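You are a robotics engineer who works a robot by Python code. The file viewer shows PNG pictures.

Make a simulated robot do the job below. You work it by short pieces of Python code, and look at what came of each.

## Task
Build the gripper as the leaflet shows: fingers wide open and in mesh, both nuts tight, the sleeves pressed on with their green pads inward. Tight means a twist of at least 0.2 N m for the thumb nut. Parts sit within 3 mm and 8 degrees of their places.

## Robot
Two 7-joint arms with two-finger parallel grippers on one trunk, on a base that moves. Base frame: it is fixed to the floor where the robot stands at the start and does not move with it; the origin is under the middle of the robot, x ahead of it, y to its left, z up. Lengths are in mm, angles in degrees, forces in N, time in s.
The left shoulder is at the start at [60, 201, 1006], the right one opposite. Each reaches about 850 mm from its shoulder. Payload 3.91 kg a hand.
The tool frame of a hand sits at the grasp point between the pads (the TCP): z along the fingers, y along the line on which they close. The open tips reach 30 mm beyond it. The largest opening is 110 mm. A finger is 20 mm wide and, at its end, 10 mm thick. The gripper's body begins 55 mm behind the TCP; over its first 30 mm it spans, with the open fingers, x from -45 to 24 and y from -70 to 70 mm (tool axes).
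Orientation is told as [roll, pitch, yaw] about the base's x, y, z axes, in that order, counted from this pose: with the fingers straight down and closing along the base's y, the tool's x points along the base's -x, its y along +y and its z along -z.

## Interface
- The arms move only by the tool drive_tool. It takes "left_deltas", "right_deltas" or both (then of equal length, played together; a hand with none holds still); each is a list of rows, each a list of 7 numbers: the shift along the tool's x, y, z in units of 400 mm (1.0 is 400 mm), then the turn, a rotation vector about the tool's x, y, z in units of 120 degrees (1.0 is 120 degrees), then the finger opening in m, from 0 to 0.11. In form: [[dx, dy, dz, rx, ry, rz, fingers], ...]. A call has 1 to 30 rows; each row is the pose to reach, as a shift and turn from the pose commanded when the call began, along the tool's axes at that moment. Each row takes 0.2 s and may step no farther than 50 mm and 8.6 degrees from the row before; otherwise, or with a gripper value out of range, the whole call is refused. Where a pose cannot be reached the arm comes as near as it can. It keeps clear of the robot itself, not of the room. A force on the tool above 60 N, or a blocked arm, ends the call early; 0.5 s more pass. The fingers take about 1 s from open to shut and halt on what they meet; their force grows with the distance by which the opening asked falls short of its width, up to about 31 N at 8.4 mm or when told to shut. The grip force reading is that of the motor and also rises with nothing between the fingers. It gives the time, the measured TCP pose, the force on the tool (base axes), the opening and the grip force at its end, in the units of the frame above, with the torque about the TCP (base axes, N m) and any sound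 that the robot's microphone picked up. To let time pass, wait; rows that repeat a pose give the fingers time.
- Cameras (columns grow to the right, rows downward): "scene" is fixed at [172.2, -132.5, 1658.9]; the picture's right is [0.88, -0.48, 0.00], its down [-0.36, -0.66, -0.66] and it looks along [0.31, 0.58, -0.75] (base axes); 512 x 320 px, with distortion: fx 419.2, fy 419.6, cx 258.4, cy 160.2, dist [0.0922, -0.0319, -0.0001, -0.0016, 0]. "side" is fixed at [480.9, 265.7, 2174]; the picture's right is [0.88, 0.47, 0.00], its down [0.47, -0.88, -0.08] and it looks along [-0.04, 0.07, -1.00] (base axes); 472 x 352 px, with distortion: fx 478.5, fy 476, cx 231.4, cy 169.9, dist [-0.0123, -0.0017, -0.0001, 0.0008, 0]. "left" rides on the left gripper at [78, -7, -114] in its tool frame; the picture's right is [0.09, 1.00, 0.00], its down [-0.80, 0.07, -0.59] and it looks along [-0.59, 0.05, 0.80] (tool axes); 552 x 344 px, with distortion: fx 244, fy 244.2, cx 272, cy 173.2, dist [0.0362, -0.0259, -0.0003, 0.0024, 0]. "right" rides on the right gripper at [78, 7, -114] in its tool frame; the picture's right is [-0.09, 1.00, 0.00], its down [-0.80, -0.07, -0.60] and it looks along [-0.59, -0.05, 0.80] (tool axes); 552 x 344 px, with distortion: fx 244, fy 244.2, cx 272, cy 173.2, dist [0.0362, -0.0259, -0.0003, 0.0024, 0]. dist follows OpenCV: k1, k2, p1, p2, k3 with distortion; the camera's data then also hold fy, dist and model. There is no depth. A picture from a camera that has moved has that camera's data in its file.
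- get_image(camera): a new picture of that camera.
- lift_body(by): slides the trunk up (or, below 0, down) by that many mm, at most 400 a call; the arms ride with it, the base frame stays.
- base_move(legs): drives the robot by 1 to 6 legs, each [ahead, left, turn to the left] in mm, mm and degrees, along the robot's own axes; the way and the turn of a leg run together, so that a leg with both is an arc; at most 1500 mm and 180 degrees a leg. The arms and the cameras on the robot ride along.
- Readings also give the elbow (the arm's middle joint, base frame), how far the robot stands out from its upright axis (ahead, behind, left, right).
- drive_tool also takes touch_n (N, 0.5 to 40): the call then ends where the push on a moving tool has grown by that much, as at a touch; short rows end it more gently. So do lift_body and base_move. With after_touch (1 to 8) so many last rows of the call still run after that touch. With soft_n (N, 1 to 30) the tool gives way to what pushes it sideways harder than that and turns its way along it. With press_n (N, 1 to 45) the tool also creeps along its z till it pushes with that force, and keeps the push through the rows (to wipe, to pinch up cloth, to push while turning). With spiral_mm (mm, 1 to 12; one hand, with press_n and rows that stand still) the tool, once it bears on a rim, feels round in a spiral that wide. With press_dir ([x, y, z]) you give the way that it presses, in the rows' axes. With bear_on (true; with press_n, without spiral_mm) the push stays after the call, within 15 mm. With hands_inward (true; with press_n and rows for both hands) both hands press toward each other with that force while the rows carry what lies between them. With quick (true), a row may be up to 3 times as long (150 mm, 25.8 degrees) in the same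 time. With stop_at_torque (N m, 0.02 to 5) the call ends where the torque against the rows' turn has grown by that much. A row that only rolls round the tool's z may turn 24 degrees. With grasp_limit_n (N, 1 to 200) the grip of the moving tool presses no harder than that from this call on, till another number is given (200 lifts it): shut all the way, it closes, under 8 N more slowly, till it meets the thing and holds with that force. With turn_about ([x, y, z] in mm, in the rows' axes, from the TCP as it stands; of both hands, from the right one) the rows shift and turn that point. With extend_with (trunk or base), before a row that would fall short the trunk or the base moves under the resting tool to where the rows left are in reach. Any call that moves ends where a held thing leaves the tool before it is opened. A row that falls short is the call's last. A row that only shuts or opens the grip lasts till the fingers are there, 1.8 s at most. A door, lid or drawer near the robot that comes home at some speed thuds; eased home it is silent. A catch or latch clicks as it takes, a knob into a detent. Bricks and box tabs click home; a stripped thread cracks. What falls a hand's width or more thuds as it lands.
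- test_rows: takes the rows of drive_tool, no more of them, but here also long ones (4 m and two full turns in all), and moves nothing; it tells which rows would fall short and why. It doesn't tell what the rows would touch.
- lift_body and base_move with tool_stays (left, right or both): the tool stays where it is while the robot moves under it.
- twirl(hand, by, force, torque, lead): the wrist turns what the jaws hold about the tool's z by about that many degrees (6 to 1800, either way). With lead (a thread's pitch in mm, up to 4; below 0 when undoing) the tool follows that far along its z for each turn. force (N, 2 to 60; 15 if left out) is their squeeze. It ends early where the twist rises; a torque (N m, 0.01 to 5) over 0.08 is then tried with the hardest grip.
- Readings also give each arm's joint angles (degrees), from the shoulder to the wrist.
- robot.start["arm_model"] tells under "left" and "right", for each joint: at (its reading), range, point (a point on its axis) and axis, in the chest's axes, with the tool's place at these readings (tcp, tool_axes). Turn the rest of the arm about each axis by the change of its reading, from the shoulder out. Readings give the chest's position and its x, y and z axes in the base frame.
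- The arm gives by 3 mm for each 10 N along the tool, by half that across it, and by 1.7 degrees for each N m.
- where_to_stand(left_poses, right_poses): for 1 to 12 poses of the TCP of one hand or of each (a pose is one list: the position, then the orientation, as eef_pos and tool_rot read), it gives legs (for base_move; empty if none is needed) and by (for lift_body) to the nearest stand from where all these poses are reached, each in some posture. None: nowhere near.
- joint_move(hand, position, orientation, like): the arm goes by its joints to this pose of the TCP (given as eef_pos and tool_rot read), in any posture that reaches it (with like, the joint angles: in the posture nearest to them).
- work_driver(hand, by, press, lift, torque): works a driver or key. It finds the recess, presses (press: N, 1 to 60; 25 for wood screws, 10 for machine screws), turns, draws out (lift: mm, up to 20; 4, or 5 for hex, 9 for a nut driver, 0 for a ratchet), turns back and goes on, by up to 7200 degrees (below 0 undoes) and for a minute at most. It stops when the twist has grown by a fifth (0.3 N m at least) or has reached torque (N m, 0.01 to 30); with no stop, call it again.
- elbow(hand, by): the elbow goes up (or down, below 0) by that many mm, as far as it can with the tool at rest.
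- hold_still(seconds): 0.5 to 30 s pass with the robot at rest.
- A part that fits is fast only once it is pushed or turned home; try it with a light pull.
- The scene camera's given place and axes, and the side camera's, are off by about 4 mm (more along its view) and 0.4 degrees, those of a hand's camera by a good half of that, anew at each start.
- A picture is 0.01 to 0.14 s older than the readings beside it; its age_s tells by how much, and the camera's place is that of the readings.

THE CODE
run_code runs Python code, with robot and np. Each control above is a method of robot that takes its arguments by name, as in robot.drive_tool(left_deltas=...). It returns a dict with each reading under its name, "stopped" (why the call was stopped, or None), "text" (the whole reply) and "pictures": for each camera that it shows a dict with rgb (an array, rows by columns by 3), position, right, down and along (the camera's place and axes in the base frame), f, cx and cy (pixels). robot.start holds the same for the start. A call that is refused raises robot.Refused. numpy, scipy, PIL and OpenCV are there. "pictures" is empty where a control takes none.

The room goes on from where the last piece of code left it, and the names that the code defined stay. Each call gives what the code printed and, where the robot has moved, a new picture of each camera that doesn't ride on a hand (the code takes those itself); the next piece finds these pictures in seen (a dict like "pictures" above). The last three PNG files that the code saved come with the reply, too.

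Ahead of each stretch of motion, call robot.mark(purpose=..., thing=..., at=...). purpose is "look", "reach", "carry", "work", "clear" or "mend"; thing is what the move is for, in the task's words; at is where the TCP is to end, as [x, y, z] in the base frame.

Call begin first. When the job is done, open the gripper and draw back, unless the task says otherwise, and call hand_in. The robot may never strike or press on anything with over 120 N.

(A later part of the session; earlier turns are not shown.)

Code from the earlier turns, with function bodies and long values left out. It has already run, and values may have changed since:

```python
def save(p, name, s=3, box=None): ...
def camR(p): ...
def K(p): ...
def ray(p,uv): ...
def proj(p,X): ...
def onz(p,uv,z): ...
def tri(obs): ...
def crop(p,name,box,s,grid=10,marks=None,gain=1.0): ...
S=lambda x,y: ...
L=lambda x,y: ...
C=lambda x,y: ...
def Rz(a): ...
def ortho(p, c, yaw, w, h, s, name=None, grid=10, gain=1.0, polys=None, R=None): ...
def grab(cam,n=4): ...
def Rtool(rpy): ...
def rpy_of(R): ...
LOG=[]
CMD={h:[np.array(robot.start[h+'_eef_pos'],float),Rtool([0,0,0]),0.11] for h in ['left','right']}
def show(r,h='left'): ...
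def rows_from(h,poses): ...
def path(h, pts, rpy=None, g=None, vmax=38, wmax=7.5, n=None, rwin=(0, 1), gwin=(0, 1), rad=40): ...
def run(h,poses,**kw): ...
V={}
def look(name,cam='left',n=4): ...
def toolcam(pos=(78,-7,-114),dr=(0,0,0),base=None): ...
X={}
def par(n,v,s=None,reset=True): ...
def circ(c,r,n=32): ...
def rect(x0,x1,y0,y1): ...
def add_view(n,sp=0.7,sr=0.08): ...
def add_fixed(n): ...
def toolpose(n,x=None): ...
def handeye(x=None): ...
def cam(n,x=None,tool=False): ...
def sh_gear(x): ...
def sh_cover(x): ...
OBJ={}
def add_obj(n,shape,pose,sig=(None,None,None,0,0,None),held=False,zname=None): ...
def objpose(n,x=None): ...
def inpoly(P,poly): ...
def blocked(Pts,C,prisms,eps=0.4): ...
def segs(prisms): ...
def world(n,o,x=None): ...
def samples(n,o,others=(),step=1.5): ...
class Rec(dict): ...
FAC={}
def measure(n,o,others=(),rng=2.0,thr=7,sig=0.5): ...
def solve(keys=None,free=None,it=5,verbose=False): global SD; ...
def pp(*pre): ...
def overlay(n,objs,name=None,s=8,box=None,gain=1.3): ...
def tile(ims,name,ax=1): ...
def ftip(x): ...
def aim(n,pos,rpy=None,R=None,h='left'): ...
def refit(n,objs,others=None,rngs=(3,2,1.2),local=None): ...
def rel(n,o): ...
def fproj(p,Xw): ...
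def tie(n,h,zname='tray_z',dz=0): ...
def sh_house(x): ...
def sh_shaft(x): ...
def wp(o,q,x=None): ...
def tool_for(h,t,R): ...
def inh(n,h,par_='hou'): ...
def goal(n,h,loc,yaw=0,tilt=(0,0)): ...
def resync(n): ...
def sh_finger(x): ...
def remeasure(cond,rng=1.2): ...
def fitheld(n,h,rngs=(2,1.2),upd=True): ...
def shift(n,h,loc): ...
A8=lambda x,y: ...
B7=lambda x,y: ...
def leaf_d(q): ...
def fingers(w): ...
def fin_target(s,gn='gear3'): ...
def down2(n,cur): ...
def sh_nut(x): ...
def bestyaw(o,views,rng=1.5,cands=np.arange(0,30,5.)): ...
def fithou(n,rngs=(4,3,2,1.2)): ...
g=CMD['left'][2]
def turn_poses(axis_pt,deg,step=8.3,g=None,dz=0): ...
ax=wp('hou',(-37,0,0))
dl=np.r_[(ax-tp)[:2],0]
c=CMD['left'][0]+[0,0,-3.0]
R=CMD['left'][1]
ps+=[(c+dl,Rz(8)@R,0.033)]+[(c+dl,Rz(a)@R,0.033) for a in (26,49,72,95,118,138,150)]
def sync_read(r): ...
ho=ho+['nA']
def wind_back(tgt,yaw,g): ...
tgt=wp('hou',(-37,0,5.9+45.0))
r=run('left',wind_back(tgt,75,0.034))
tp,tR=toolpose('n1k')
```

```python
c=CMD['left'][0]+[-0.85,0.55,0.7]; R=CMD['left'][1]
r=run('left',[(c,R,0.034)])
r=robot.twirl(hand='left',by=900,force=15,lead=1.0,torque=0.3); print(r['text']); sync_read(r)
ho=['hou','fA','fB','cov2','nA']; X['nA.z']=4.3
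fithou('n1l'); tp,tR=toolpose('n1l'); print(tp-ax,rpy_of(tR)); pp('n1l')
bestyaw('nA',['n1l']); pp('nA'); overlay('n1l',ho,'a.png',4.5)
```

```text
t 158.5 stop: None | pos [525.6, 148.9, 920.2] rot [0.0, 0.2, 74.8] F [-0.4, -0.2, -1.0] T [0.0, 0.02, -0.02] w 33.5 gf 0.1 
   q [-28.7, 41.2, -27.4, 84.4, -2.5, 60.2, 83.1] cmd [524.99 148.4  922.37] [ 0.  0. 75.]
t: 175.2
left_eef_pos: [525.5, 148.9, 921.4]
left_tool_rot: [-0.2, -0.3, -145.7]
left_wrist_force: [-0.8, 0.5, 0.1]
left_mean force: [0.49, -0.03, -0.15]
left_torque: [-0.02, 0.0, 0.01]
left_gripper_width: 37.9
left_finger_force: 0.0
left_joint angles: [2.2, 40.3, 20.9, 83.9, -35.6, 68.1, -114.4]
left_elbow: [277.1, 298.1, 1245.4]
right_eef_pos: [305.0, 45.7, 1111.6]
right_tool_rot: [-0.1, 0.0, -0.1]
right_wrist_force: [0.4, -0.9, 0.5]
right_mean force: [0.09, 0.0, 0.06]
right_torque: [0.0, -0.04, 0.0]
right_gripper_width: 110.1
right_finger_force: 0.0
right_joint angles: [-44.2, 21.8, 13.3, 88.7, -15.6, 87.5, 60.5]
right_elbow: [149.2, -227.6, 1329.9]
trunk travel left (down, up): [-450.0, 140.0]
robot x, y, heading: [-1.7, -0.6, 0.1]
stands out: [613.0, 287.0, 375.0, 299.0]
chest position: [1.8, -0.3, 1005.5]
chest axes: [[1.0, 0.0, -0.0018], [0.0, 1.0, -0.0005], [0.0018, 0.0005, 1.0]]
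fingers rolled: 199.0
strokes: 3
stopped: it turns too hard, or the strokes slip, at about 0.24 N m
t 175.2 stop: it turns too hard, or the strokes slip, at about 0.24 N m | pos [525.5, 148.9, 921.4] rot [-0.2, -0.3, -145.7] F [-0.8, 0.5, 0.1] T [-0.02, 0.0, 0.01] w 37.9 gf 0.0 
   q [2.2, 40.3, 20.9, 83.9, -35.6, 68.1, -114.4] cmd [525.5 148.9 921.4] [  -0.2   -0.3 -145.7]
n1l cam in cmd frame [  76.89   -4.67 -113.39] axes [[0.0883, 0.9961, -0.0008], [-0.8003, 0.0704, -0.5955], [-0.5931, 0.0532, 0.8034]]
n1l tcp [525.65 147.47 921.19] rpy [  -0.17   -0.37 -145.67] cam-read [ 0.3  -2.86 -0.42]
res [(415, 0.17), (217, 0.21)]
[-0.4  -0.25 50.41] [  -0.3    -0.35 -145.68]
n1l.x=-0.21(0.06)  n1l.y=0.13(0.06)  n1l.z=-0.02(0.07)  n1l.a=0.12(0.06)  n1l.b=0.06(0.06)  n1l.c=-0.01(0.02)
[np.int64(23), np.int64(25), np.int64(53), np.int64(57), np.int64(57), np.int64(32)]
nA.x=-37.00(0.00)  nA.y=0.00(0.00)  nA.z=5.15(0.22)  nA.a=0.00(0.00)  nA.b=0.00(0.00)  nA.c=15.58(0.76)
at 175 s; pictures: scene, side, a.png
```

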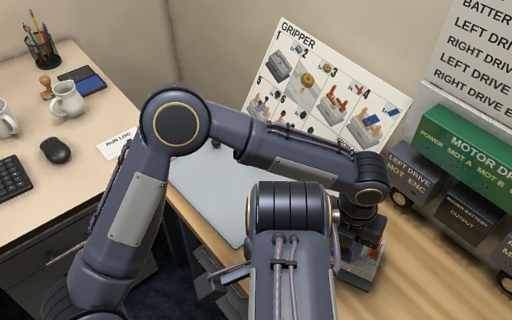

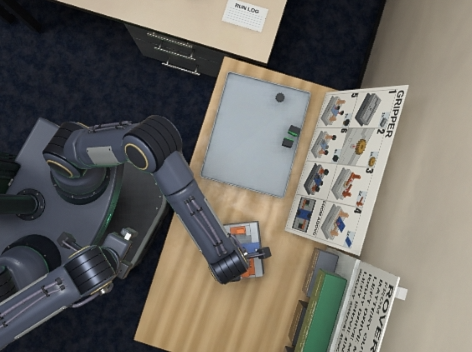

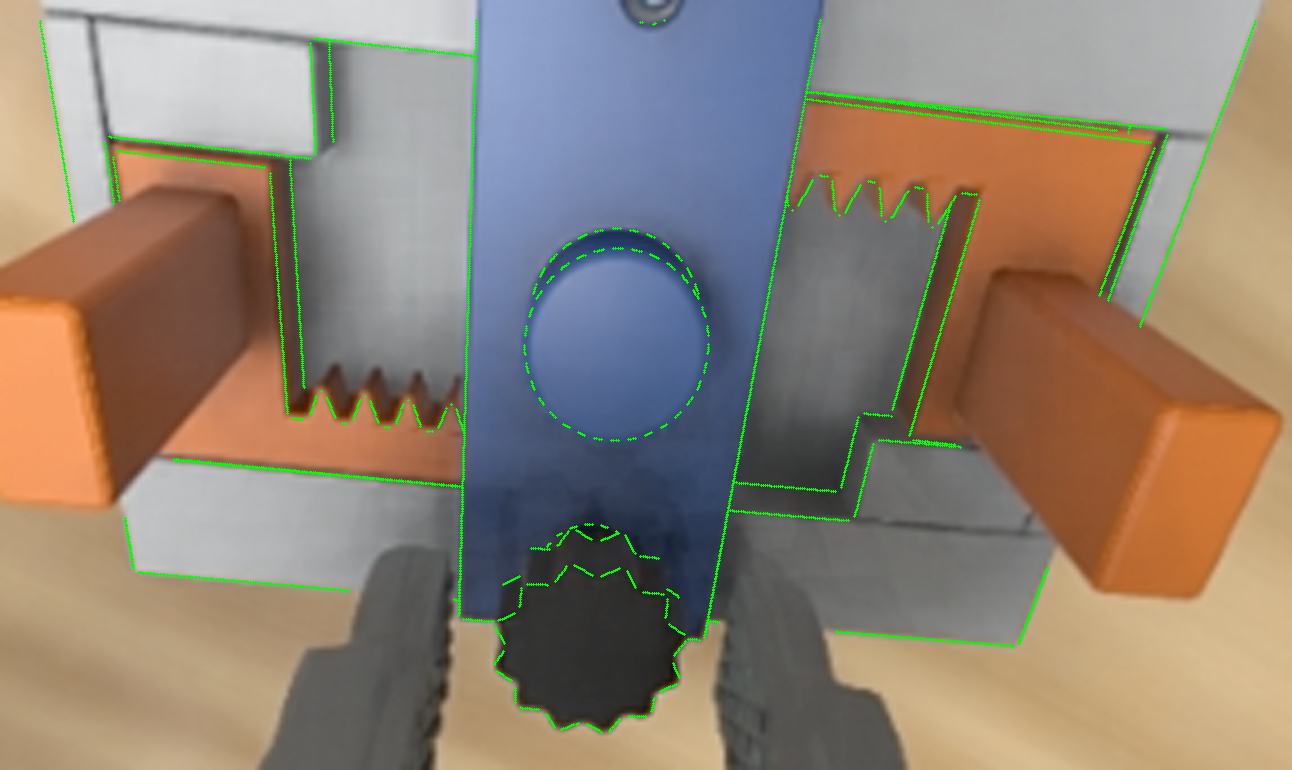

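```python
FAC.pop(('n1l','nA')); resync('n1l'); c=CMD['left'][0].copy(); R=CMD['left'][1]
ps=[(c,R,0.0)]
r=run('left',ps); T0=r['left_torque']
ps=[(c,Rz(-a)@R,0.0) for a in (1.5,3,4.5,6,7.5,9,10.5,12,12,12)]
r=run('left',ps,stop_at_torque=0.33); print(r['text'][:520])
fithou('n1m',(2,1.2)); pp('n1m'); c0=X['nA.c']; bestyaw('nA',['n1m'],cands=[c0,c0-5,c0-10]); pp('nA'); overlay('n1m',ho,'a.png',4.5)
```

```text
t 176.2 stop: None | pos [526.6, 147.4, 921.1] rot [-0.2, -0.4, -145.7] F [0.1, -1.1, -0.9] T [0.01, 0.0, -0.01] w 24.1 gf 30.9 
   q [2.3, 40.4, 20.9, 83.9, -35.5, 68.0, -114.5] cmd [525.44 147.6  921.17] [  -0.3    -0.35 -145.68]
t 179.5 stop: None | pos [526.6, 147.5, 921.1] rot [-0.3, -0.6, -157.3] F [-2.0, -1.1, -0.6] T [-0.03, -0.03, 0.23] w 24.1 gf 30.9 
   q [3.7, 40.9, 23.1, 83.6, -36.9, 69.0, -125.1] cmd [525.44 147.6  921.17] [  -0.3    -0.35 -157.68]
t: 179.5
left_eef_pos: [526.6, 147.5, 921.1]
left_tool_rot: [-0.3, -0.6, -157.3]
left_wrist_force: [-2.0, -1.1, -0.6]
left_mean force: [-2.58, -2.13, -0.36]
left_torque: [-0.03, -0.03, 0.23]
left_gripper_width: 24.1
left_finger_force: 30.9
left_joint angles: [3.7, 40.9, 23.1, 83.6, -36.9, 69.0, -125.1]
left_elbow: [281.8, 304.1, 1239.9]
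right_eef_pos: [304.9, 45.6, 1111.7]
right_tool_rot: [-0.1, 0.0, -0.1]
right_wrist_force: [0.8, 0.0, 0.6]
right_mean force: [-0.02, 0.16, 0.0]
right_torque: [0.01, 0.0, 0.01]
right_
n1m cam in cmd frame [  78.16   -7.68 -113.67] axes [[0.0956, 0.9954, 0.0005], [-0.7982, 0.077, -0.5974], [-0.5947, 0.0567, 0.802]]
n1m tcp [525.87 147.5  921.16] rpy [  -0.3    -0.61 -157.25] cam-read [-1.46 -0.01  0.12]
res [(411, 0.2), (195, 0.19)]
n1m.x=-0.06(0.06)  n1m.y=-0.16(0.06)  n1m.z=-0.62(0.07)  n1m.a=0.23(0.06)  n1m.b=0.06(0.06)  n1m.c=0.09(0.03)
[np.int64(34), np.int64(46), np.int64(50)]
nA.x=-37.00(0.00)  nA.y=0.00(0.00)  nA.z=5.28(0.14)  nA.a=0.00(0.00)  nA.b=0.00(0.00)  nA.c=4.76(0.51)
at 180 s; pictures: scene, side, a.png
```

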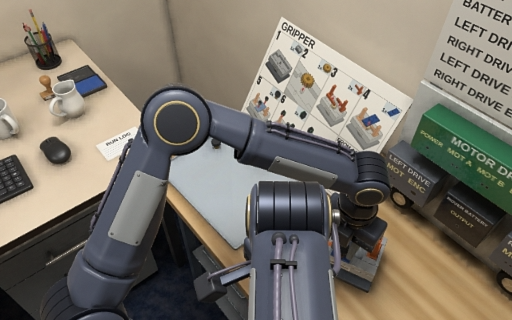

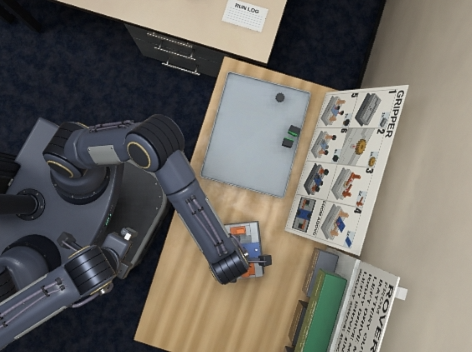

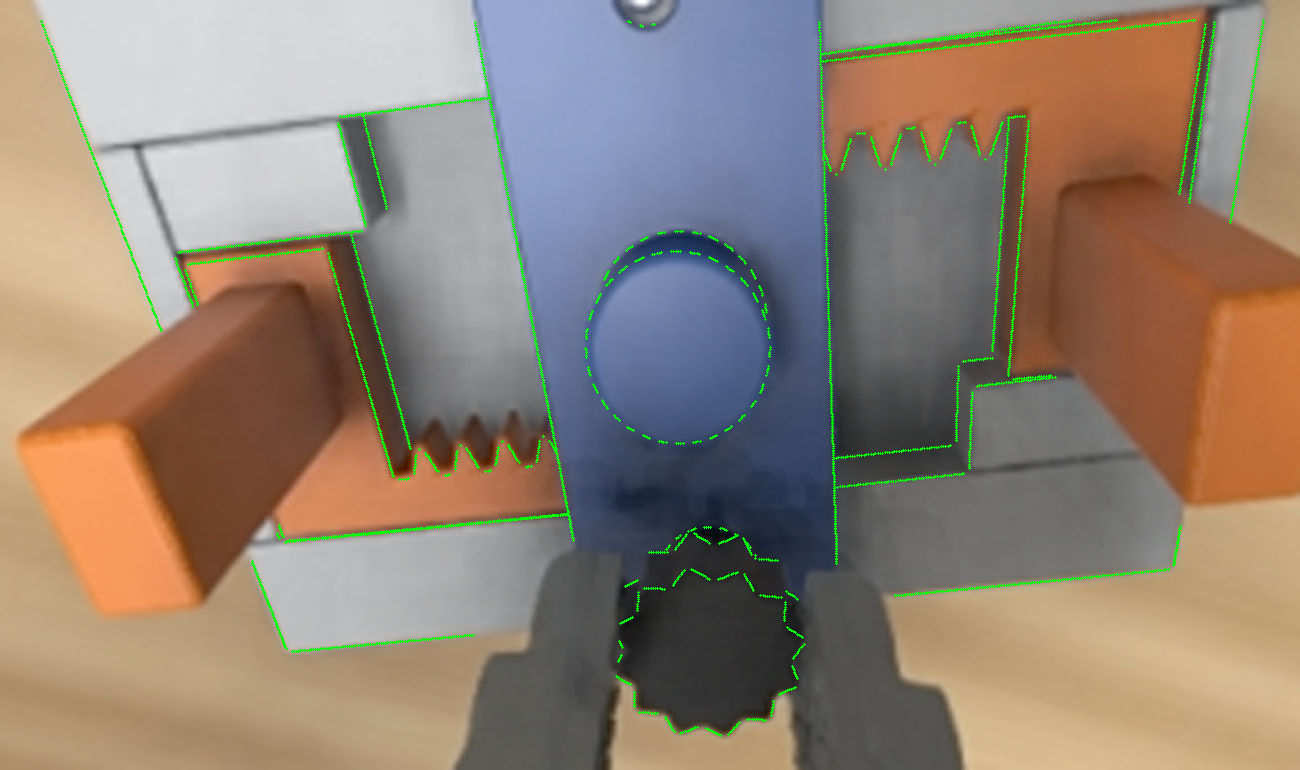

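```python
FAC.pop(('n1m','nA')); c=CMD['left'][0].copy(); R=CMD['left'][1]
ps=[(c,Rz(-a)@R,0.0) for a in list(np.arange(1.5,21.1,1.5))+[21,21]]
r=run('left',ps,stop_at_torque=0.11); print(r['text'][:420])
fithou('n1n',(2,1.2)); pp('n1n'); c0=X['nA.c']; bestyaw('nA',['n1n'],cands=[c0,c0-7,c0-14,c0-21]); pp('nA'); FAC.pop(('n1n','nA')); overlay('n1n',ho,'a.png',4.5)
```

```text
t 186.4 stop: None | pos [526.6, 147.5, 921.1] rot [-0.5, -0.5, -178.4] F [-2.4, 1.3, 0.7] T [0.09, -0.07, 0.1] w 24.1 gf 30.3 
   q [5.9, 41.7, 27.0, 83.7, -39.8, 70.2, -144.3] cmd [525.44 147.6  921.17] [  -0.3    -0.35 -178.68]
t: 186.4
left_eef_pos: [526.6, 147.5, 921.1]
left_tool_rot: [-0.5, -0.5, -178.4]
left_wrist_force: [-2.4, 1.3, 0.7]
left_mean force: [-2.82, 1.28, -0.14]
left_torque: [0.09, -0.07, 0.1]
left_gripper_width: 24.1
left_finger_force: 30.3
left_joint angles: [5.9, 41.7, 27.0, 83.7, -39.8, 70.2, -144.3]
left_elbow: [284.9, 309.9, 1236.9]
right_eef_pos: [305.0, 46.0, 1111.6]
right_tool_rot: [-0.1, 0.0, -0.1]
right_wrist_for
n1n cam in cmd frame [  77.89   -4.99 -113.38] axes [[0.0931, 0.9957, 0.0022], [-0.7989, 0.076, -0.5966], [-0.5942, 0.0537, 0.8026]]
n1n tcp [525.79 146.41 920.97] rpy [  -0.45   -0.54 -178.37] cam-read [-1.63 -2.18 -0.26]
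res [(402, 0.17), (295, 0.25)]
n1n.x=0.07(0.07)  n1n.y=0.82(0.06)  n1n.z=-0.13(0.09)  n1n.a=0.13(0.05)  n1n.b=-0.06(0.06)  n1n.c=0.03(0.03)
[np.int64(30), np.int64(20), np.int64(38), np.int64(39)]
nA.x=-37.00(0.00)  nA.y=0.00(0.00)  nA.z=5.41(0.15)  nA.a=0.00(0.00)  nA.b=0.00(0.00)  nA.c=-15.19(0.54)
at 186 s; pictures: scene, side, a.png
```

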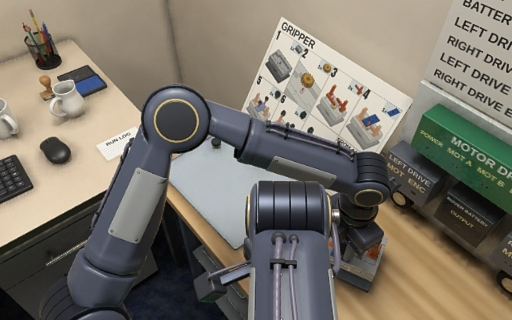

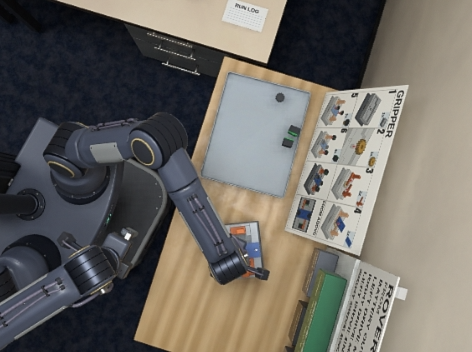

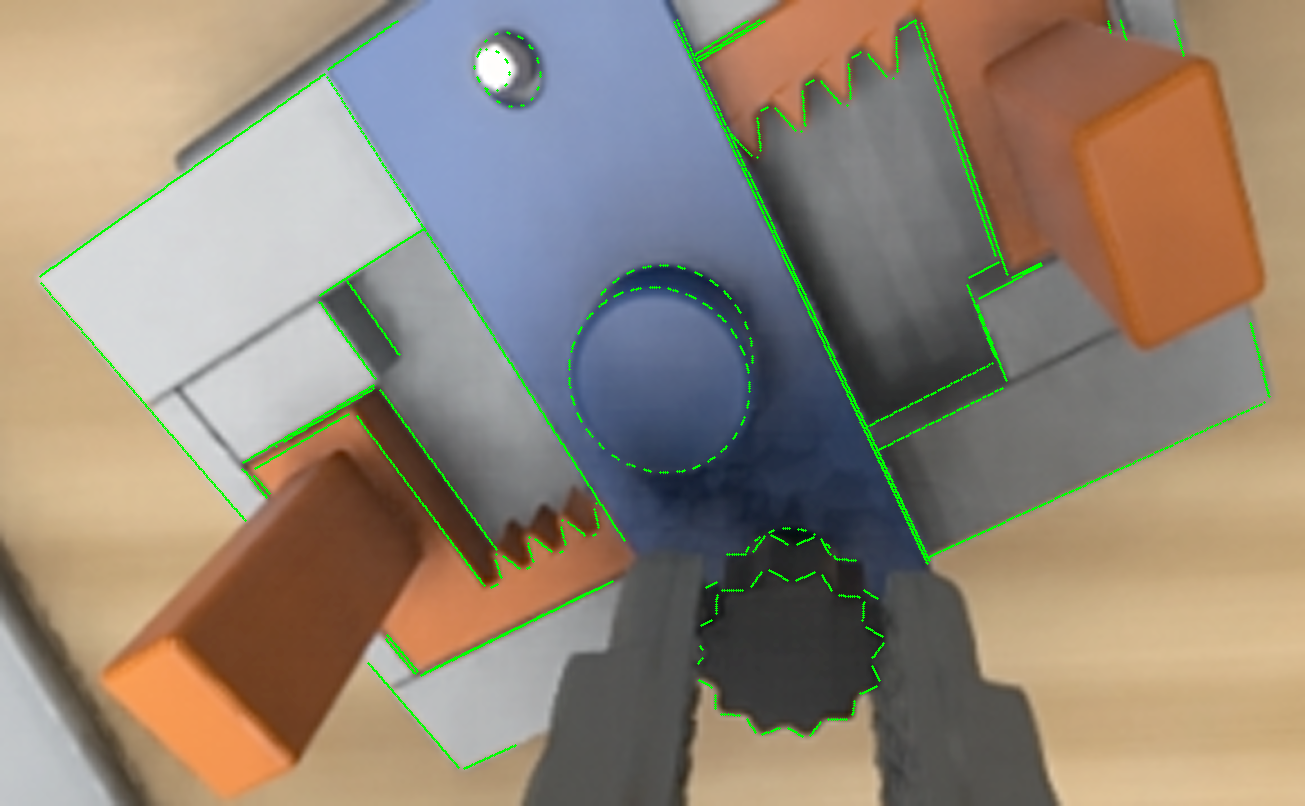

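```python
print(LOG[-1]['text'][420:]); print(LOG[-2]['text'][420:])
print([ (l['t'],[k for k in l if 'sound' in k or 'hear' in k]) for l in LOG if any('sound' in k or 'hear' in k for k in l)])
print(set(k for l in LOG for k in l))
look('sc1','scene'); look('rt1','right')
tile([crop(V['sc1'],None,(320,205,400,300),8,grid=0,gain=1.5),crop(V['n1n'],None,(240,105,310,180),10,grid=0,gain=2.2)],'a.png'); save(V['rt1'],'b.png',2.5)
```

```text
ce: [0.6, 0.2, -0.6]
right_mean force: [0.2, -0.05, -0.2]
right_torque: [-0.01, 0.01, -0.01]
right_gripper_width: 110.1
right_finger_force: 0.0
right_joint angles: [-44.2, 21.8, 13.3, 88.7, -15.6, 87.5, 60.4]
right_elbow: [149.2, -227.6, 1329.9]
left joints allow a turn about the tool's z of: [30.0, -320.0]
trunk travel left (down, up): [-450.0, 140.0]
robot x, y, heading: [-1.7, -0.6, 0.1]
stands out: [630.0, 287.0, 389.0, 298.0]
chest position: [1.8, -0.1, 1005.5]
chest axes: [[1.0, 0.0, -0.0018], [0.0, 1.0, -0.0007], [0.0018, 0.0007, 1.0]]
t_force: [0.8, 0.0, 0.6]
right_mean force: [-0.02, 0.16, 0.0]
right_torque: [0.01, 0.0, 0.01]
right_gripper_width: 110.1
right_finger_force: 0.1
right_joint angles: [-44.2, 21.8, 13.3, 88.7, -15.6, 87.5, 60.5]
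right_elbow: [149.2, -227.6, 1329.9]
left joints allow a turn about the tool's z of: [50.0, -300.0]
trunk travel left (down, up): [-450.0, 140.0]
robot x, y, heading: [-1.7, -0.6, 0.1]
stands out: [623.0, 287.0, 380.0, 299.0]
chest position: [1.8, -0.5, 1005.5]
chest axes: [[1.0, 0.0, -0.0018], [0.0, 1.0, -0.0003], [0.0018, 0.0003, 1.0]]
[]
{'stopped in row 7 (left hand)', "left joints allow a turn about the tool's z of", 'stopped', 'right_tool_rot', 'left_eef_pos', 'chest axes', 'right_eef_pos', 'left_mean force', 'stands out', 'left_finger_force', 'right_finger_force', 'text', 'fingers rolled', 'right_gripper_width', 'left_joint angles', 'left_gripper_width', 'right_torque', 'the left tool went since the first touch', 'trunk travel left (down, up)', 'right_elbow', 'left_torque', 'right_wrist_force', 'left_tool_rot', 'robot x, y, heading', 't', 'right_mean force', 'stopped in row 11 (left hand)', 'right_joint angles', 'chest position', 'stopped in row 6 (left hand)', 'left_elbow', 'strokes', 'left_wrist_force'}
rt1 cam in cmd frame [  78.1    7.9 -114.8] axes [[-0.0885, 0.9961, 0.0036], [-0.8023, -0.0691, -0.5929], [-0.5903, -0.0553, 0.8053]]
at 186 s; pictures: a.png, b.png
```

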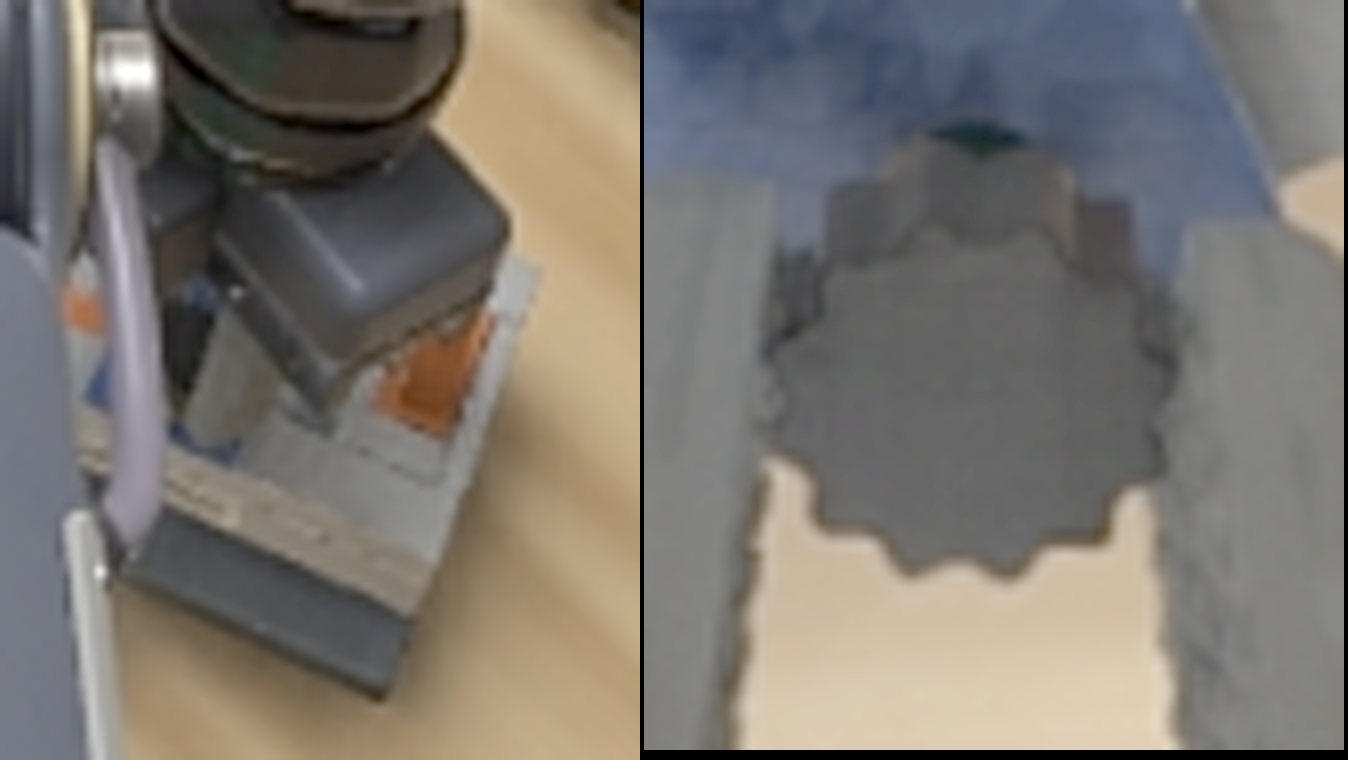

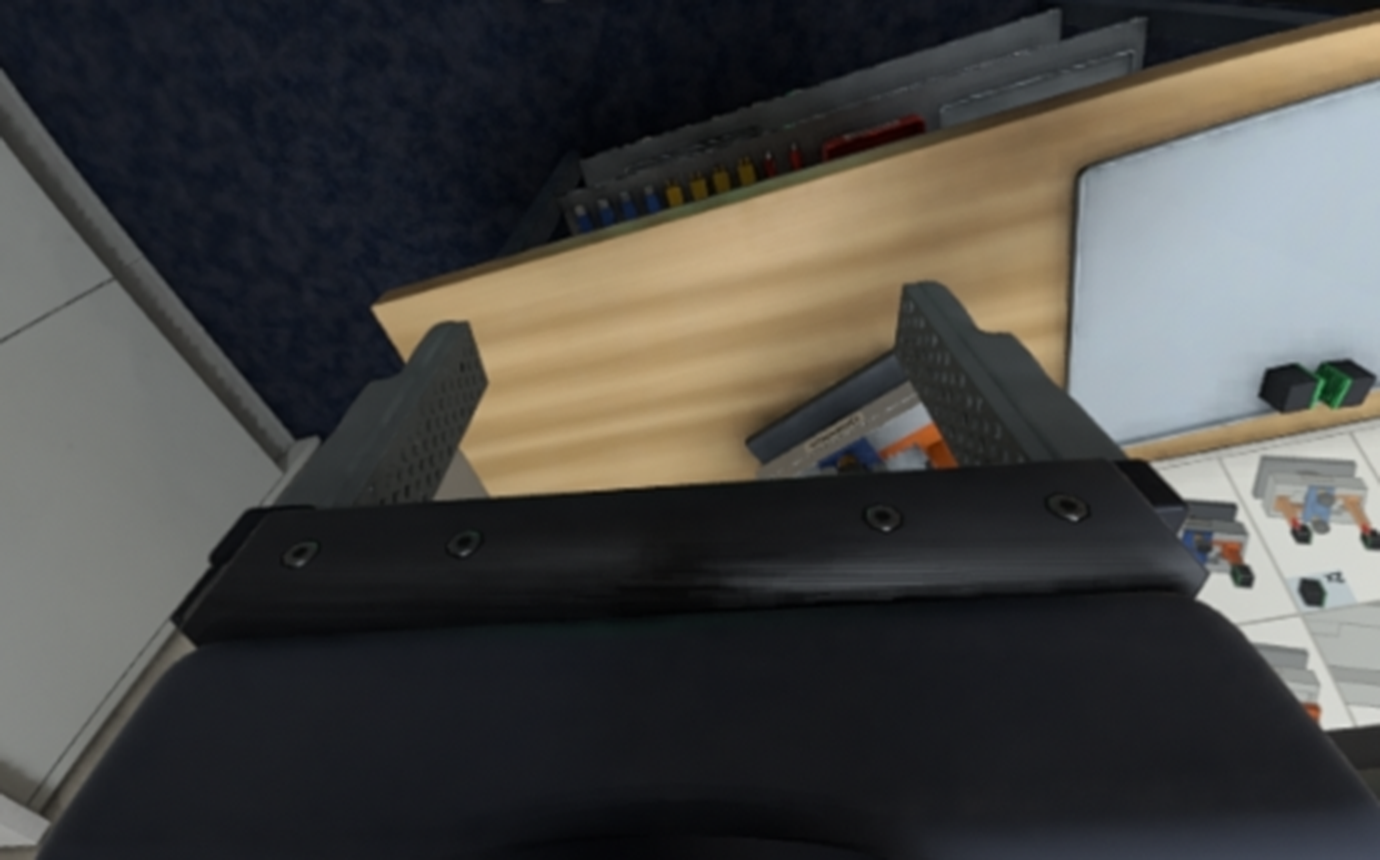

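```python
c=CMD['left'][0].copy(); R=CMD['left'][1]
ps=[(c,R,0.034)]+wind_back(c,rpy_of(R)[2]+210.3,0.034); ps+=[(ps[-1][0],ps[-1][1],0.0)]
r=run('left',ps)
fithou('n1o',(3,2,1.2)); tp,tR=toolpose('n1o'); print(tp-ax,rpy_of(tR))
c=CMD['left'][0].copy(); R=CMD['left'][1]
ps=[(c,Rz(-a)@R,0.0) for a in np.arange(1,31)*3.0]
r=run('left',ps,stop_at_torque=0.3); print(r['text'])
fithou('n1p',(2,1.2)); pp('n1p'); bestyaw('nA',['n1p']); pp('nA'); FAC.pop(('n1p','nA')); overlay('n1p',ho,'a.png',4.5)
```

```text
t 190.6 stop: None | pos [527.0, 147.9, 921.1] rot [-0.3, 0.0, 31.4] F [1.9, -1.2, -0.8] T [-0.08, -0.04, 0.0] w 24.1 gf 31.8 
   q [-22.6, 39.6, -17.7, 84.3, -9.8, 60.6, 45.0] cmd [525.44 147.6  921.17] [ 0.    0.   31.62]
n1o cam in cmd frame [  78.08   -7.35 -113.43] axes [[0.0867, 0.9962, 0.0039], [-0.8015, 0.0721, -0.5937], [-0.5917, 0.0483, 0.8047]]
n1o tcp [526.43 147.39 920.86] rpy [-0.26 -0.01 31.49] cam-read [-1.15 -1.03 -0.49]
res [(368, 0.18), (141, 0.22)]
[ 0.41  0.5  49.82] [-0.24  0.22 31.51]
t 191.5 stop: stopped in row 3 (left hand): the torque grew by the amount asked; the commanded pose is now the measured one | pos [526.5, 148.8, 920.6] rot [-0.3, 0.1, 29.4] F [0.0, -2.4, 0.0] T [-0.03, -0.01, -0.15] w 24.1 gf 31.2 
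   q [-22.1, 39.6, -17.1, 84.2, -10.1, 60.7, 43.0] cmd [526.5 148.8 920.6] [-0.3  0.1 29.4]
t: 191.5
left_eef_pos: [526.5, 148.8, 920.6]
left_tool_rot: [-0.3, 0.1, 29.4]
left_wrist_force: [0.0, -2.4, 0.0]
left_torque: [-0.03, -0.01, -0.15]
left_gripper_width: 24.1
left_finger_force: 31.2
left_joint angles: [-22.1, 39.6, -17.1, 84.2, -10.1, 60.7, 43.0]
left_elbow: [259.2, 214.8, 1280.4]
right_eef_pos: [305.1, 45.3, 1111.6]
right_tool_rot: [-0.1, 0.0, -0.1]
right_wrist_force: [0.4, 0.0, 0.0]
right_torque: [-0.01, -0.02, 0.03]
right_gripper_width: 110.1
right_finger_force: 0.1
right_joint angles: [-44.2, 21.8, 13.3, 88.7, -15.6, 87.5, 60.4]
right_elbow: [149.2, -227.6, 1329.9]
left joints allow a turn about the tool's z of: [240.0, -110.0]
trunk travel left (down, up): [-450.0, 140.0]
robot x, y, heading: [-1.7, -0.6, 0.1]
stands out: [575.0, 287.0, 293.0, 299.0]
chest position: [1.8, -0.7, 1005.5]
chest axes: [[1.0, 0.0, -0.0018], [0.0, 1.0, -0.0001], [0.0018, 0.0001, 1.0]]
stopped in row 3 (left hand): the torque grew by the amount asked; the commanded pose is now the measured one
n1p cam in cmd frame [  78.44   -6.44 -113.63] axes [[0.0865, 0.9962, -0.0018], [-0.8017, 0.0686, -0.5938], [-0.5914, 0.0528, 0.8046]]
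n1p tcp [526.14 149.01 920.42] rpy [-0.25  0.1  29.38] cam-read [-0.72  0.42 -0.35]
res [(360, 0.17), (143, 0.26)]
n1p.x=0.20(0.09)  n1p.y=-0.76(0.10)  n1p.z=0.16(0.11)  n1p.a=-0.08(0.07)  n1p.b=0.20(0.06)  n1p.c=-0.04(0.04)
[np.int64(32), np.int64(59), np.int64(59), np.int64(63), np.int64(46), np.int64(15)]
nA.x=-37.00(0.00)  nA.y=0.00(0.00)  nA.z=5.27(0.45)  nA.a=0.00(0.00)  nA.b=0.00(0.00)  nA.c=11.22(1.28)
at 192 s; pictures: scene, side, a.png
```

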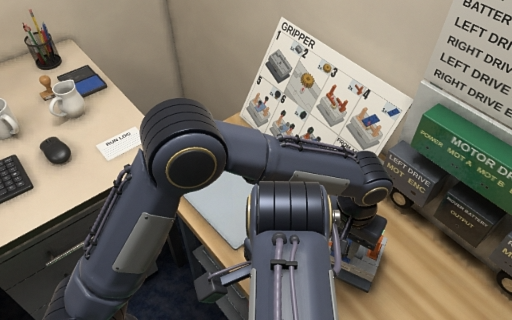

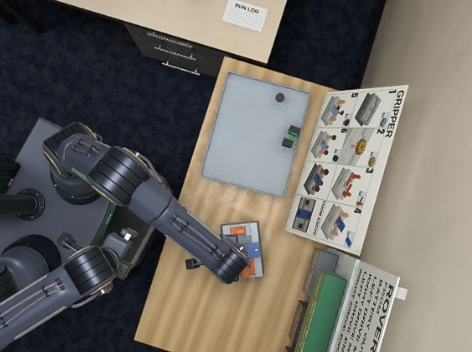

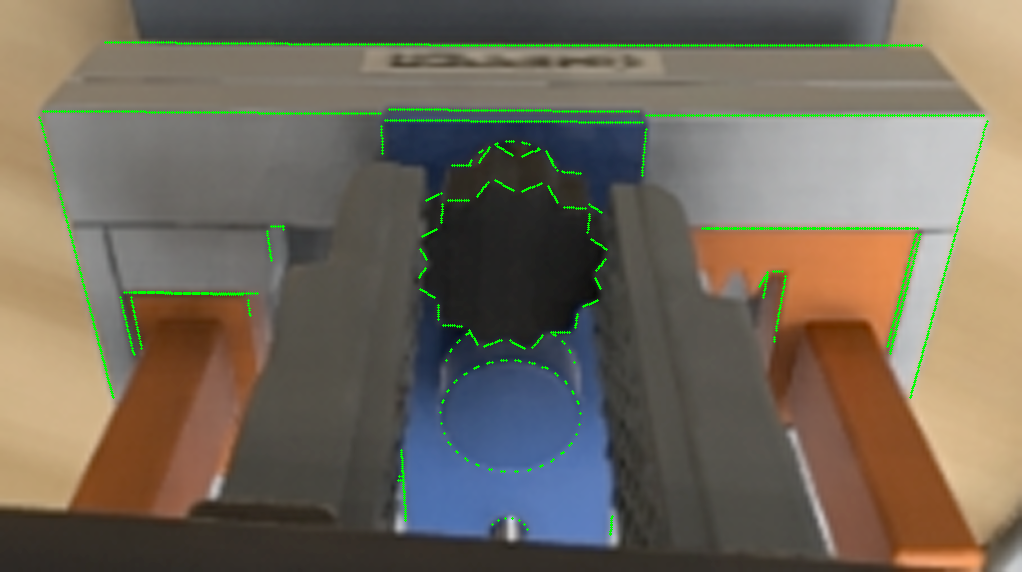

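```python
c=CMD['left'][0].copy(); R=CMD['left'][1]
r=run('left',[(c,Rz(-a)@R,0.0) for a in (0.7,1.4)])
r=robot.hold_still(seconds=0.5); show(r); print([k for k in r if 'sound' in k])
```

```text
t 192.2 stop: None | pos [526.5, 148.8, 920.6] rot [-0.1, 0.1, 29.3] F [0.8, 0.1, 2.5] T [0.02, -0.03, 0.29] w 24.1 gf 31.0 
   q [-22.1, 39.7, -17.1, 84.1, -10.1, 60.7, 42.9] cmd [526.5 148.8 920.6] [-0.3  0.1 28. ]
t 192.7 stop: None | pos [526.5, 148.8, 920.6] rot [-0.3, 0.1, 28.8] F [1.4, -0.6, 2.5] T [0.01, -0.02, 0.15] w 24.1 gf 31.1 
   q [-22.1, 39.7, -17.0, 84.2, -10.2, 60.7, 42.6] cmd [526.5 148.8 920.6] [-0.3  0.1 28. ]
[]
at 193 s; pictures: scene, side
```

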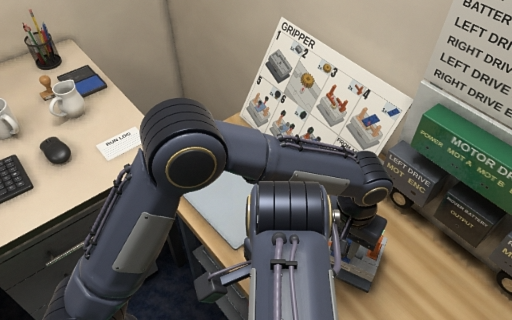

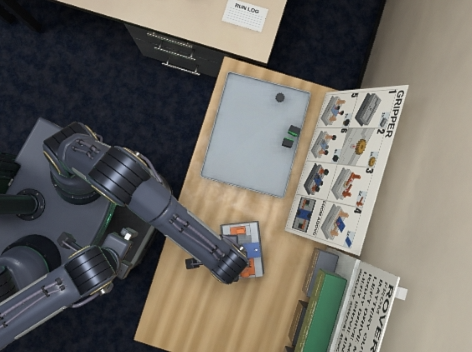

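```python
c=CMD['left'][0].copy(); R=CMD['left'][1]
r=run('left',[(c,Rz(-a)@R,0.0) for a in np.arange(1,13)*2.0],stop_at_torque=0.25); print(r['text'][-250:])
fithou('n1q',(2,1.2)); pp('n1q'); c0=X['nA.c']; bestyaw('nA',['n1q']); pp('nA'); FAC.pop(('n1q','nA'))
```

```text
t 196.3 stop: stopped in row 11 (left hand): the torque grew by the amount asked; the commanded pose is now the measured one | pos [526.2, 148.5, 920.6] rot [0.0, 0.2, 11.2] F [1.0, -0.4, -0.2] T [0.02, -0.01, -0.16] w 24.1 gf 30.9 
   q [-19.5, 39.3, -12.9, 84.0, -13.1, 61.4, 27.2] cmd [526.2 148.5 920.6] [ 0.   0.2 11.2]
6.0, 287.0, 292.0, 299.0]
chest position: [1.9, -0.5, 1005.4]
chest axes: [[1.0, 0.0, -0.0019], [0.0, 1.0, -0.0003], [0.0019, 0.0003, 1.0]]
stopped in row 11 (left hand): the torque grew by the amount asked; the commanded pose is now the measured one
n1q cam in cmd frame [  78.01   -8.9  -114.63] axes [[0.0907, 0.9959, 0.0028], [-0.8011, 0.0746, -0.5939], [-0.5917, 0.0516, 0.8045]]
n1q tcp [526.41 147.56 920.93] rpy [-0.08  0.18 11.3 ] cam-read [ 0.42 -1.88  0.66]
res [(408, 0.17), (145, 0.17)]
n1q.x=-0.19(0.08)  n1q.y=0.27(0.08)  n1q.z=-0.18(0.10)  n1q.a=-0.06(0.06)  n1q.b=0.27(0.06)  n1q.c=0.04(0.04)
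[np.int64(51), np.int64(14), np.int64(20), np.int64(54), np.int64(58), np.int64(59)]
nA.x=-37.00(0.00)  nA.y=0.00(0.00)  nA.z=5.47(0.21)  nA.a=0.00(0.00)  nA.b=0.00(0.00)  nA.c=22.02(0.65)
at 196 s; pictures: scene, side
```

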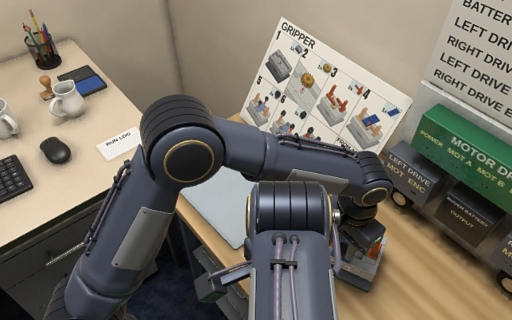

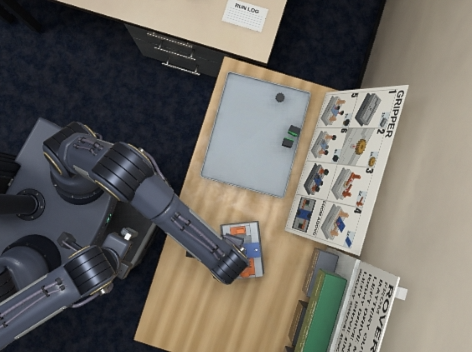

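```python
resync('n1q')
robot.mark(purpose='clear',thing='thumb nut',at=[526,148,985])
c=CMD['left'][0].copy(); R=CMD['left'][1]
r=run('left',[(c,R,0.038)])
tg=np.array([X['n2.x'],X['n2.y'],X['tray_z']+45.3+14])
robot.mark(purpose='reach',thing='second thumb nut',at=[449,603,850])
ps=path('left',[c+[0,0,62],(500,300,985),tg+[0,0,45],tg],[0,0,X['n2.c']+15],0.038,vmax=46,rwin=(0.2,0.8),rad=30); print(len(ps))
r=run('left',ps)
look('n2a'); add_view('n2a')
for rg in (3,2,1.2):
    measure('n2a','n2',['n2'],rg,thr=3); solve([('n2a','n2')],free=lambda u:u.startswith('n2a.') or u=='n2.c')
print(rel('n2a','n2')); pp('n2a','n2.')
overlay('n2a',['n2'],'b.png',12,gain=1.6); save(V['n2a'],'a.png',2.5)
```

```text
t 197.1 stop: None | pos [527.0, 149.4, 920.4] rot [-0.2, 0.3, 11.5] F [-0.1, 0.1, 1.1] T [0.01, -0.03, 0.04] w 38.0 gf 0.0 
   q [-19.4, 39.4, -12.9, 83.7, -13.0, 61.6, 27.2] cmd [526.22 147.83 920.76] [-0.08  0.45 11.34]
17
t 201.2 stop: None | pos [446.6, 603.9, 861.6] rot [-0.1, -0.1, 31.2] F [0.1, -0.3, -0.1] T [0.0, -0.02, -0.01] w 38.0 gf 0.0 
   q [32.1, 41.4, -20.6, 61.3, 0.0, 64.2, -15.0] cmd [449.15 602.55 864.34] [ 0.    0.   30.77]
n2a cam in cmd frame [  80.41   -5.95 -112.06] axes [[0.0922, 0.9957, 0.0032], [-0.7998, 0.076, -0.5955], [-0.5932, 0.0524, 0.8033]]
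n2a tcp [446.67 603.16 862.1 ] rpy [-0.13 -0.13 31.13] cam-read [ 0.14 -1.49  0.99]
(array([  1.08,  -0.61, -57.39]), array([  0.09,   0.17, -19.82]))
n2a.x=1.06(0.22)  n2a.y=-0.59(0.17)  n2a.z=0.33(0.48)  n2a.a=-0.00(0.08)  n2a.b=-0.01(0.08)  n2a.c=-0.00(0.08)
n2.x=449.15(0.00)  n2.y=602.55(0.00)  n2.z=0.00(0.00)  n2.a=0.00(0.00)  n2.b=0.00(0.00)  n2.c=11.31(0.47)
at 201 s; pictures: scene, side, b.png, a.png
```

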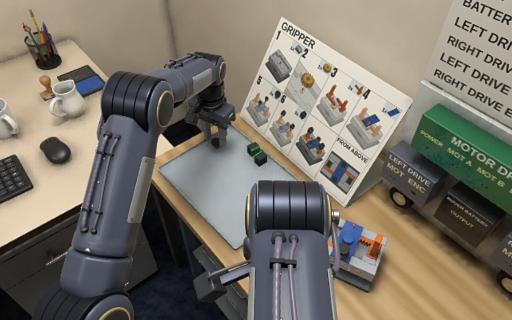

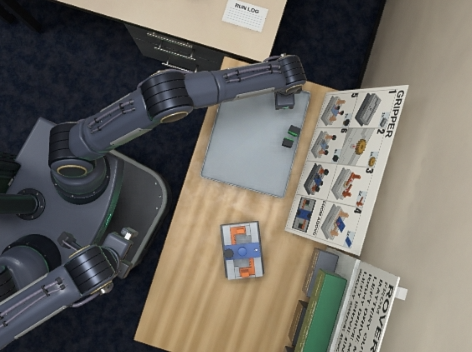

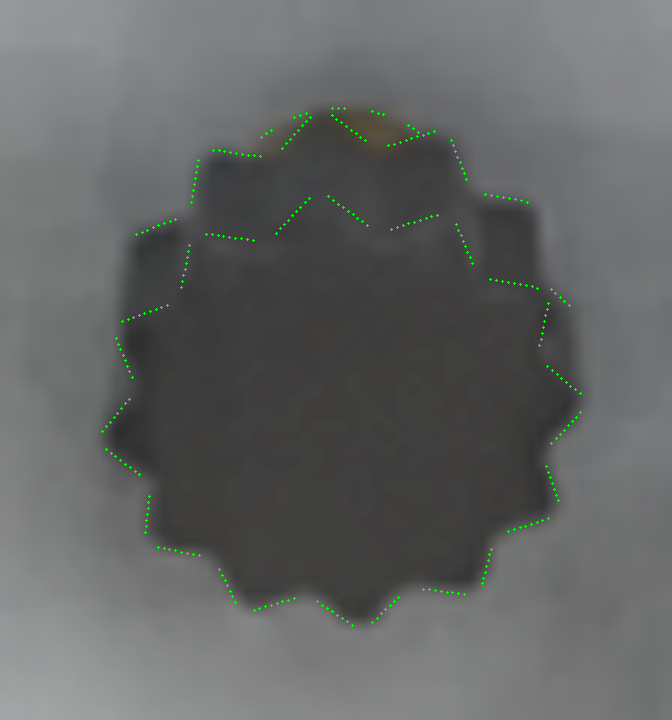

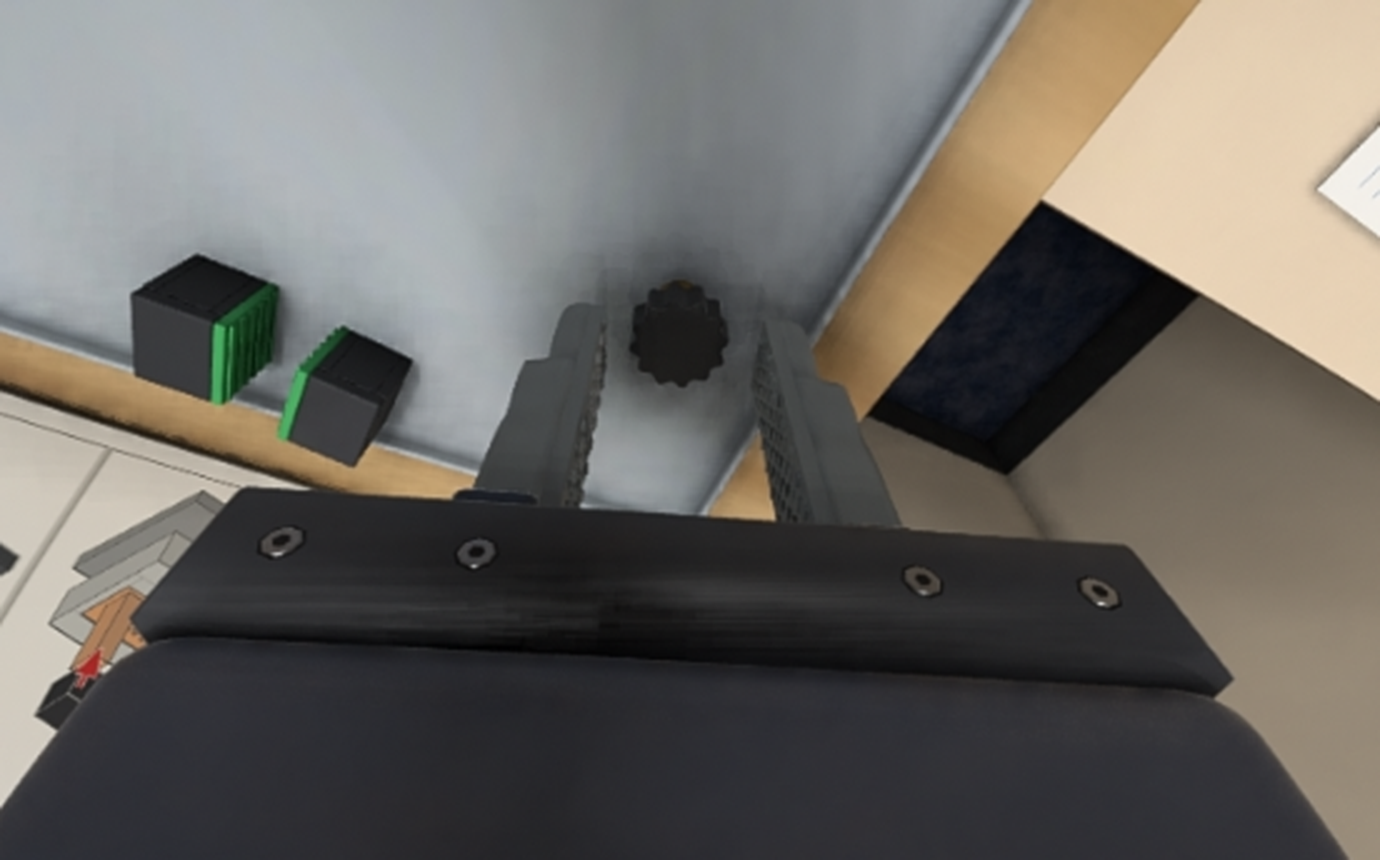

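```python
resync('n2a')
tg=np.array([X['n2.x'],X['n2.y'],X['tray_z']+45.3]); c=CMD['left'][0]; tg[:2]=c[:2]+0.5*(tg-c)[:2]
ps=path('left',[tg],[0,0,X['n2.c']+15],n=3); ps+=[(ps[-1][0],ps[-1][1],0.012)]
r=run('left',ps); g=0.012
look('n2b'); add_view('n2b'); d,a=rel('n2b','n2'); print(d,a)
add_obj('hn2',sh_nut,[d[0],0,d[2],0,0,-15],(3,3,0.8,0.4,0.4,5),held=True)
for rng in (3,2,1.2,1.2):
    measure('n2b','hn2',[],rng,thr=3); solve([('n2b','hn2')],free=lambda u:u.startswith('hn2'))
pp('hn2'); overlay('n2b',['hn2'],'b.png',12,gain=1.8)
if 22<r['left_gripper_width']<27:
    p,e=goal('n2b','hn2',(37,0,21),100-34.2-15); print(p,e)
    robot.mark(purpose='carry',thing='second thumb nut',at=[round(p[0]),round(p[1]),926])
    c=CMD['left'][0].copy()
    ps=path('left',[c+[0,0,55],(525,340,992),[p[0],p[1],992],p],e,vmax=44,rwin=(0.12,0.85),rad=35); ps+=[ps[-1]]; print(len(ps))
    r=run('left',ps)
    ho=['hou','fA','fB','cov2','nA','hn2']
    fithou('n2c'); print(inh('n2c','hn2'))
    overlay('n2c',ho,'a.png',4.5)
```

```text
t 202.9 stop: None | pos [449.6, 603.3, 850.1] rot [0.0, -0.1, 26.5] F [-0.1, 0.4, 0.2] T [0.0, 0.02, 0.03] w 24.2 gf 31.0 
   q [32.8, 42.5, -19.5, 61.4, -0.6, 63.1, -19.1] cmd [448.44 602.56 850.34] [ 0.    0.   26.31]
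n2b cam in cmd frame [  78.47   -8.79 -114.06] axes [[0.0906, 0.9959, 0.0037], [-0.7991, 0.0749, -0.5966], [-0.5944, 0.0511, 0.8026]]
n2b tcp [449.43 602.07 850.4 ] rpy [-0.1  -0.17 26.5 ] cam-read [-0.34 -2.46  0.59]
[ -0.17   0.63 -45.35] [  0.05   0.19 -15.2 ]
hn2.x=0.20(0.31)  hn2.y=-0.02(0.17)  hn2.z=-45.83(0.51)  hn2.a=0.06(0.37)  hn2.b=0.08(0.36)  hn2.c=-15.13(0.49)
[586.   189.7  937.55] [ 0.02  0.11 99.96]
20
t 207.0 stop: None | pos [585.1, 187.2, 939.0] rot [0.0, 0.2, 99.7] F [0.5, -0.2, 0.0] T [0.01, -0.03, 0.01] w 24.2 gf 30.6 
   q [-23.0, 47.5, -31.0, 67.5, 2.7, 69.6, 99.7] cmd [586.   189.7  937.55] [ 0.02  0.11 99.96]
n2c cam in cmd frame [  79.21   -4.58 -116.61] axes [[0.0866, 0.9962, -0.0008], [-0.8027, 0.0692, -0.5924], [-0.5901, 0.0519, 0.8056]]
n2c tcp [584.46 187.56 939.52] rpy [ 0.03  0.2  99.81] cam-read [-1.29  0.72  1.04]
res [(346, 0.17), (272, 0.16)]
(array([33.87,  0.37, 23.04]), array([ 0.07,  0.17, 50.5 ]))
at 207 s; pictures: scene, side, b.png, a.png
```

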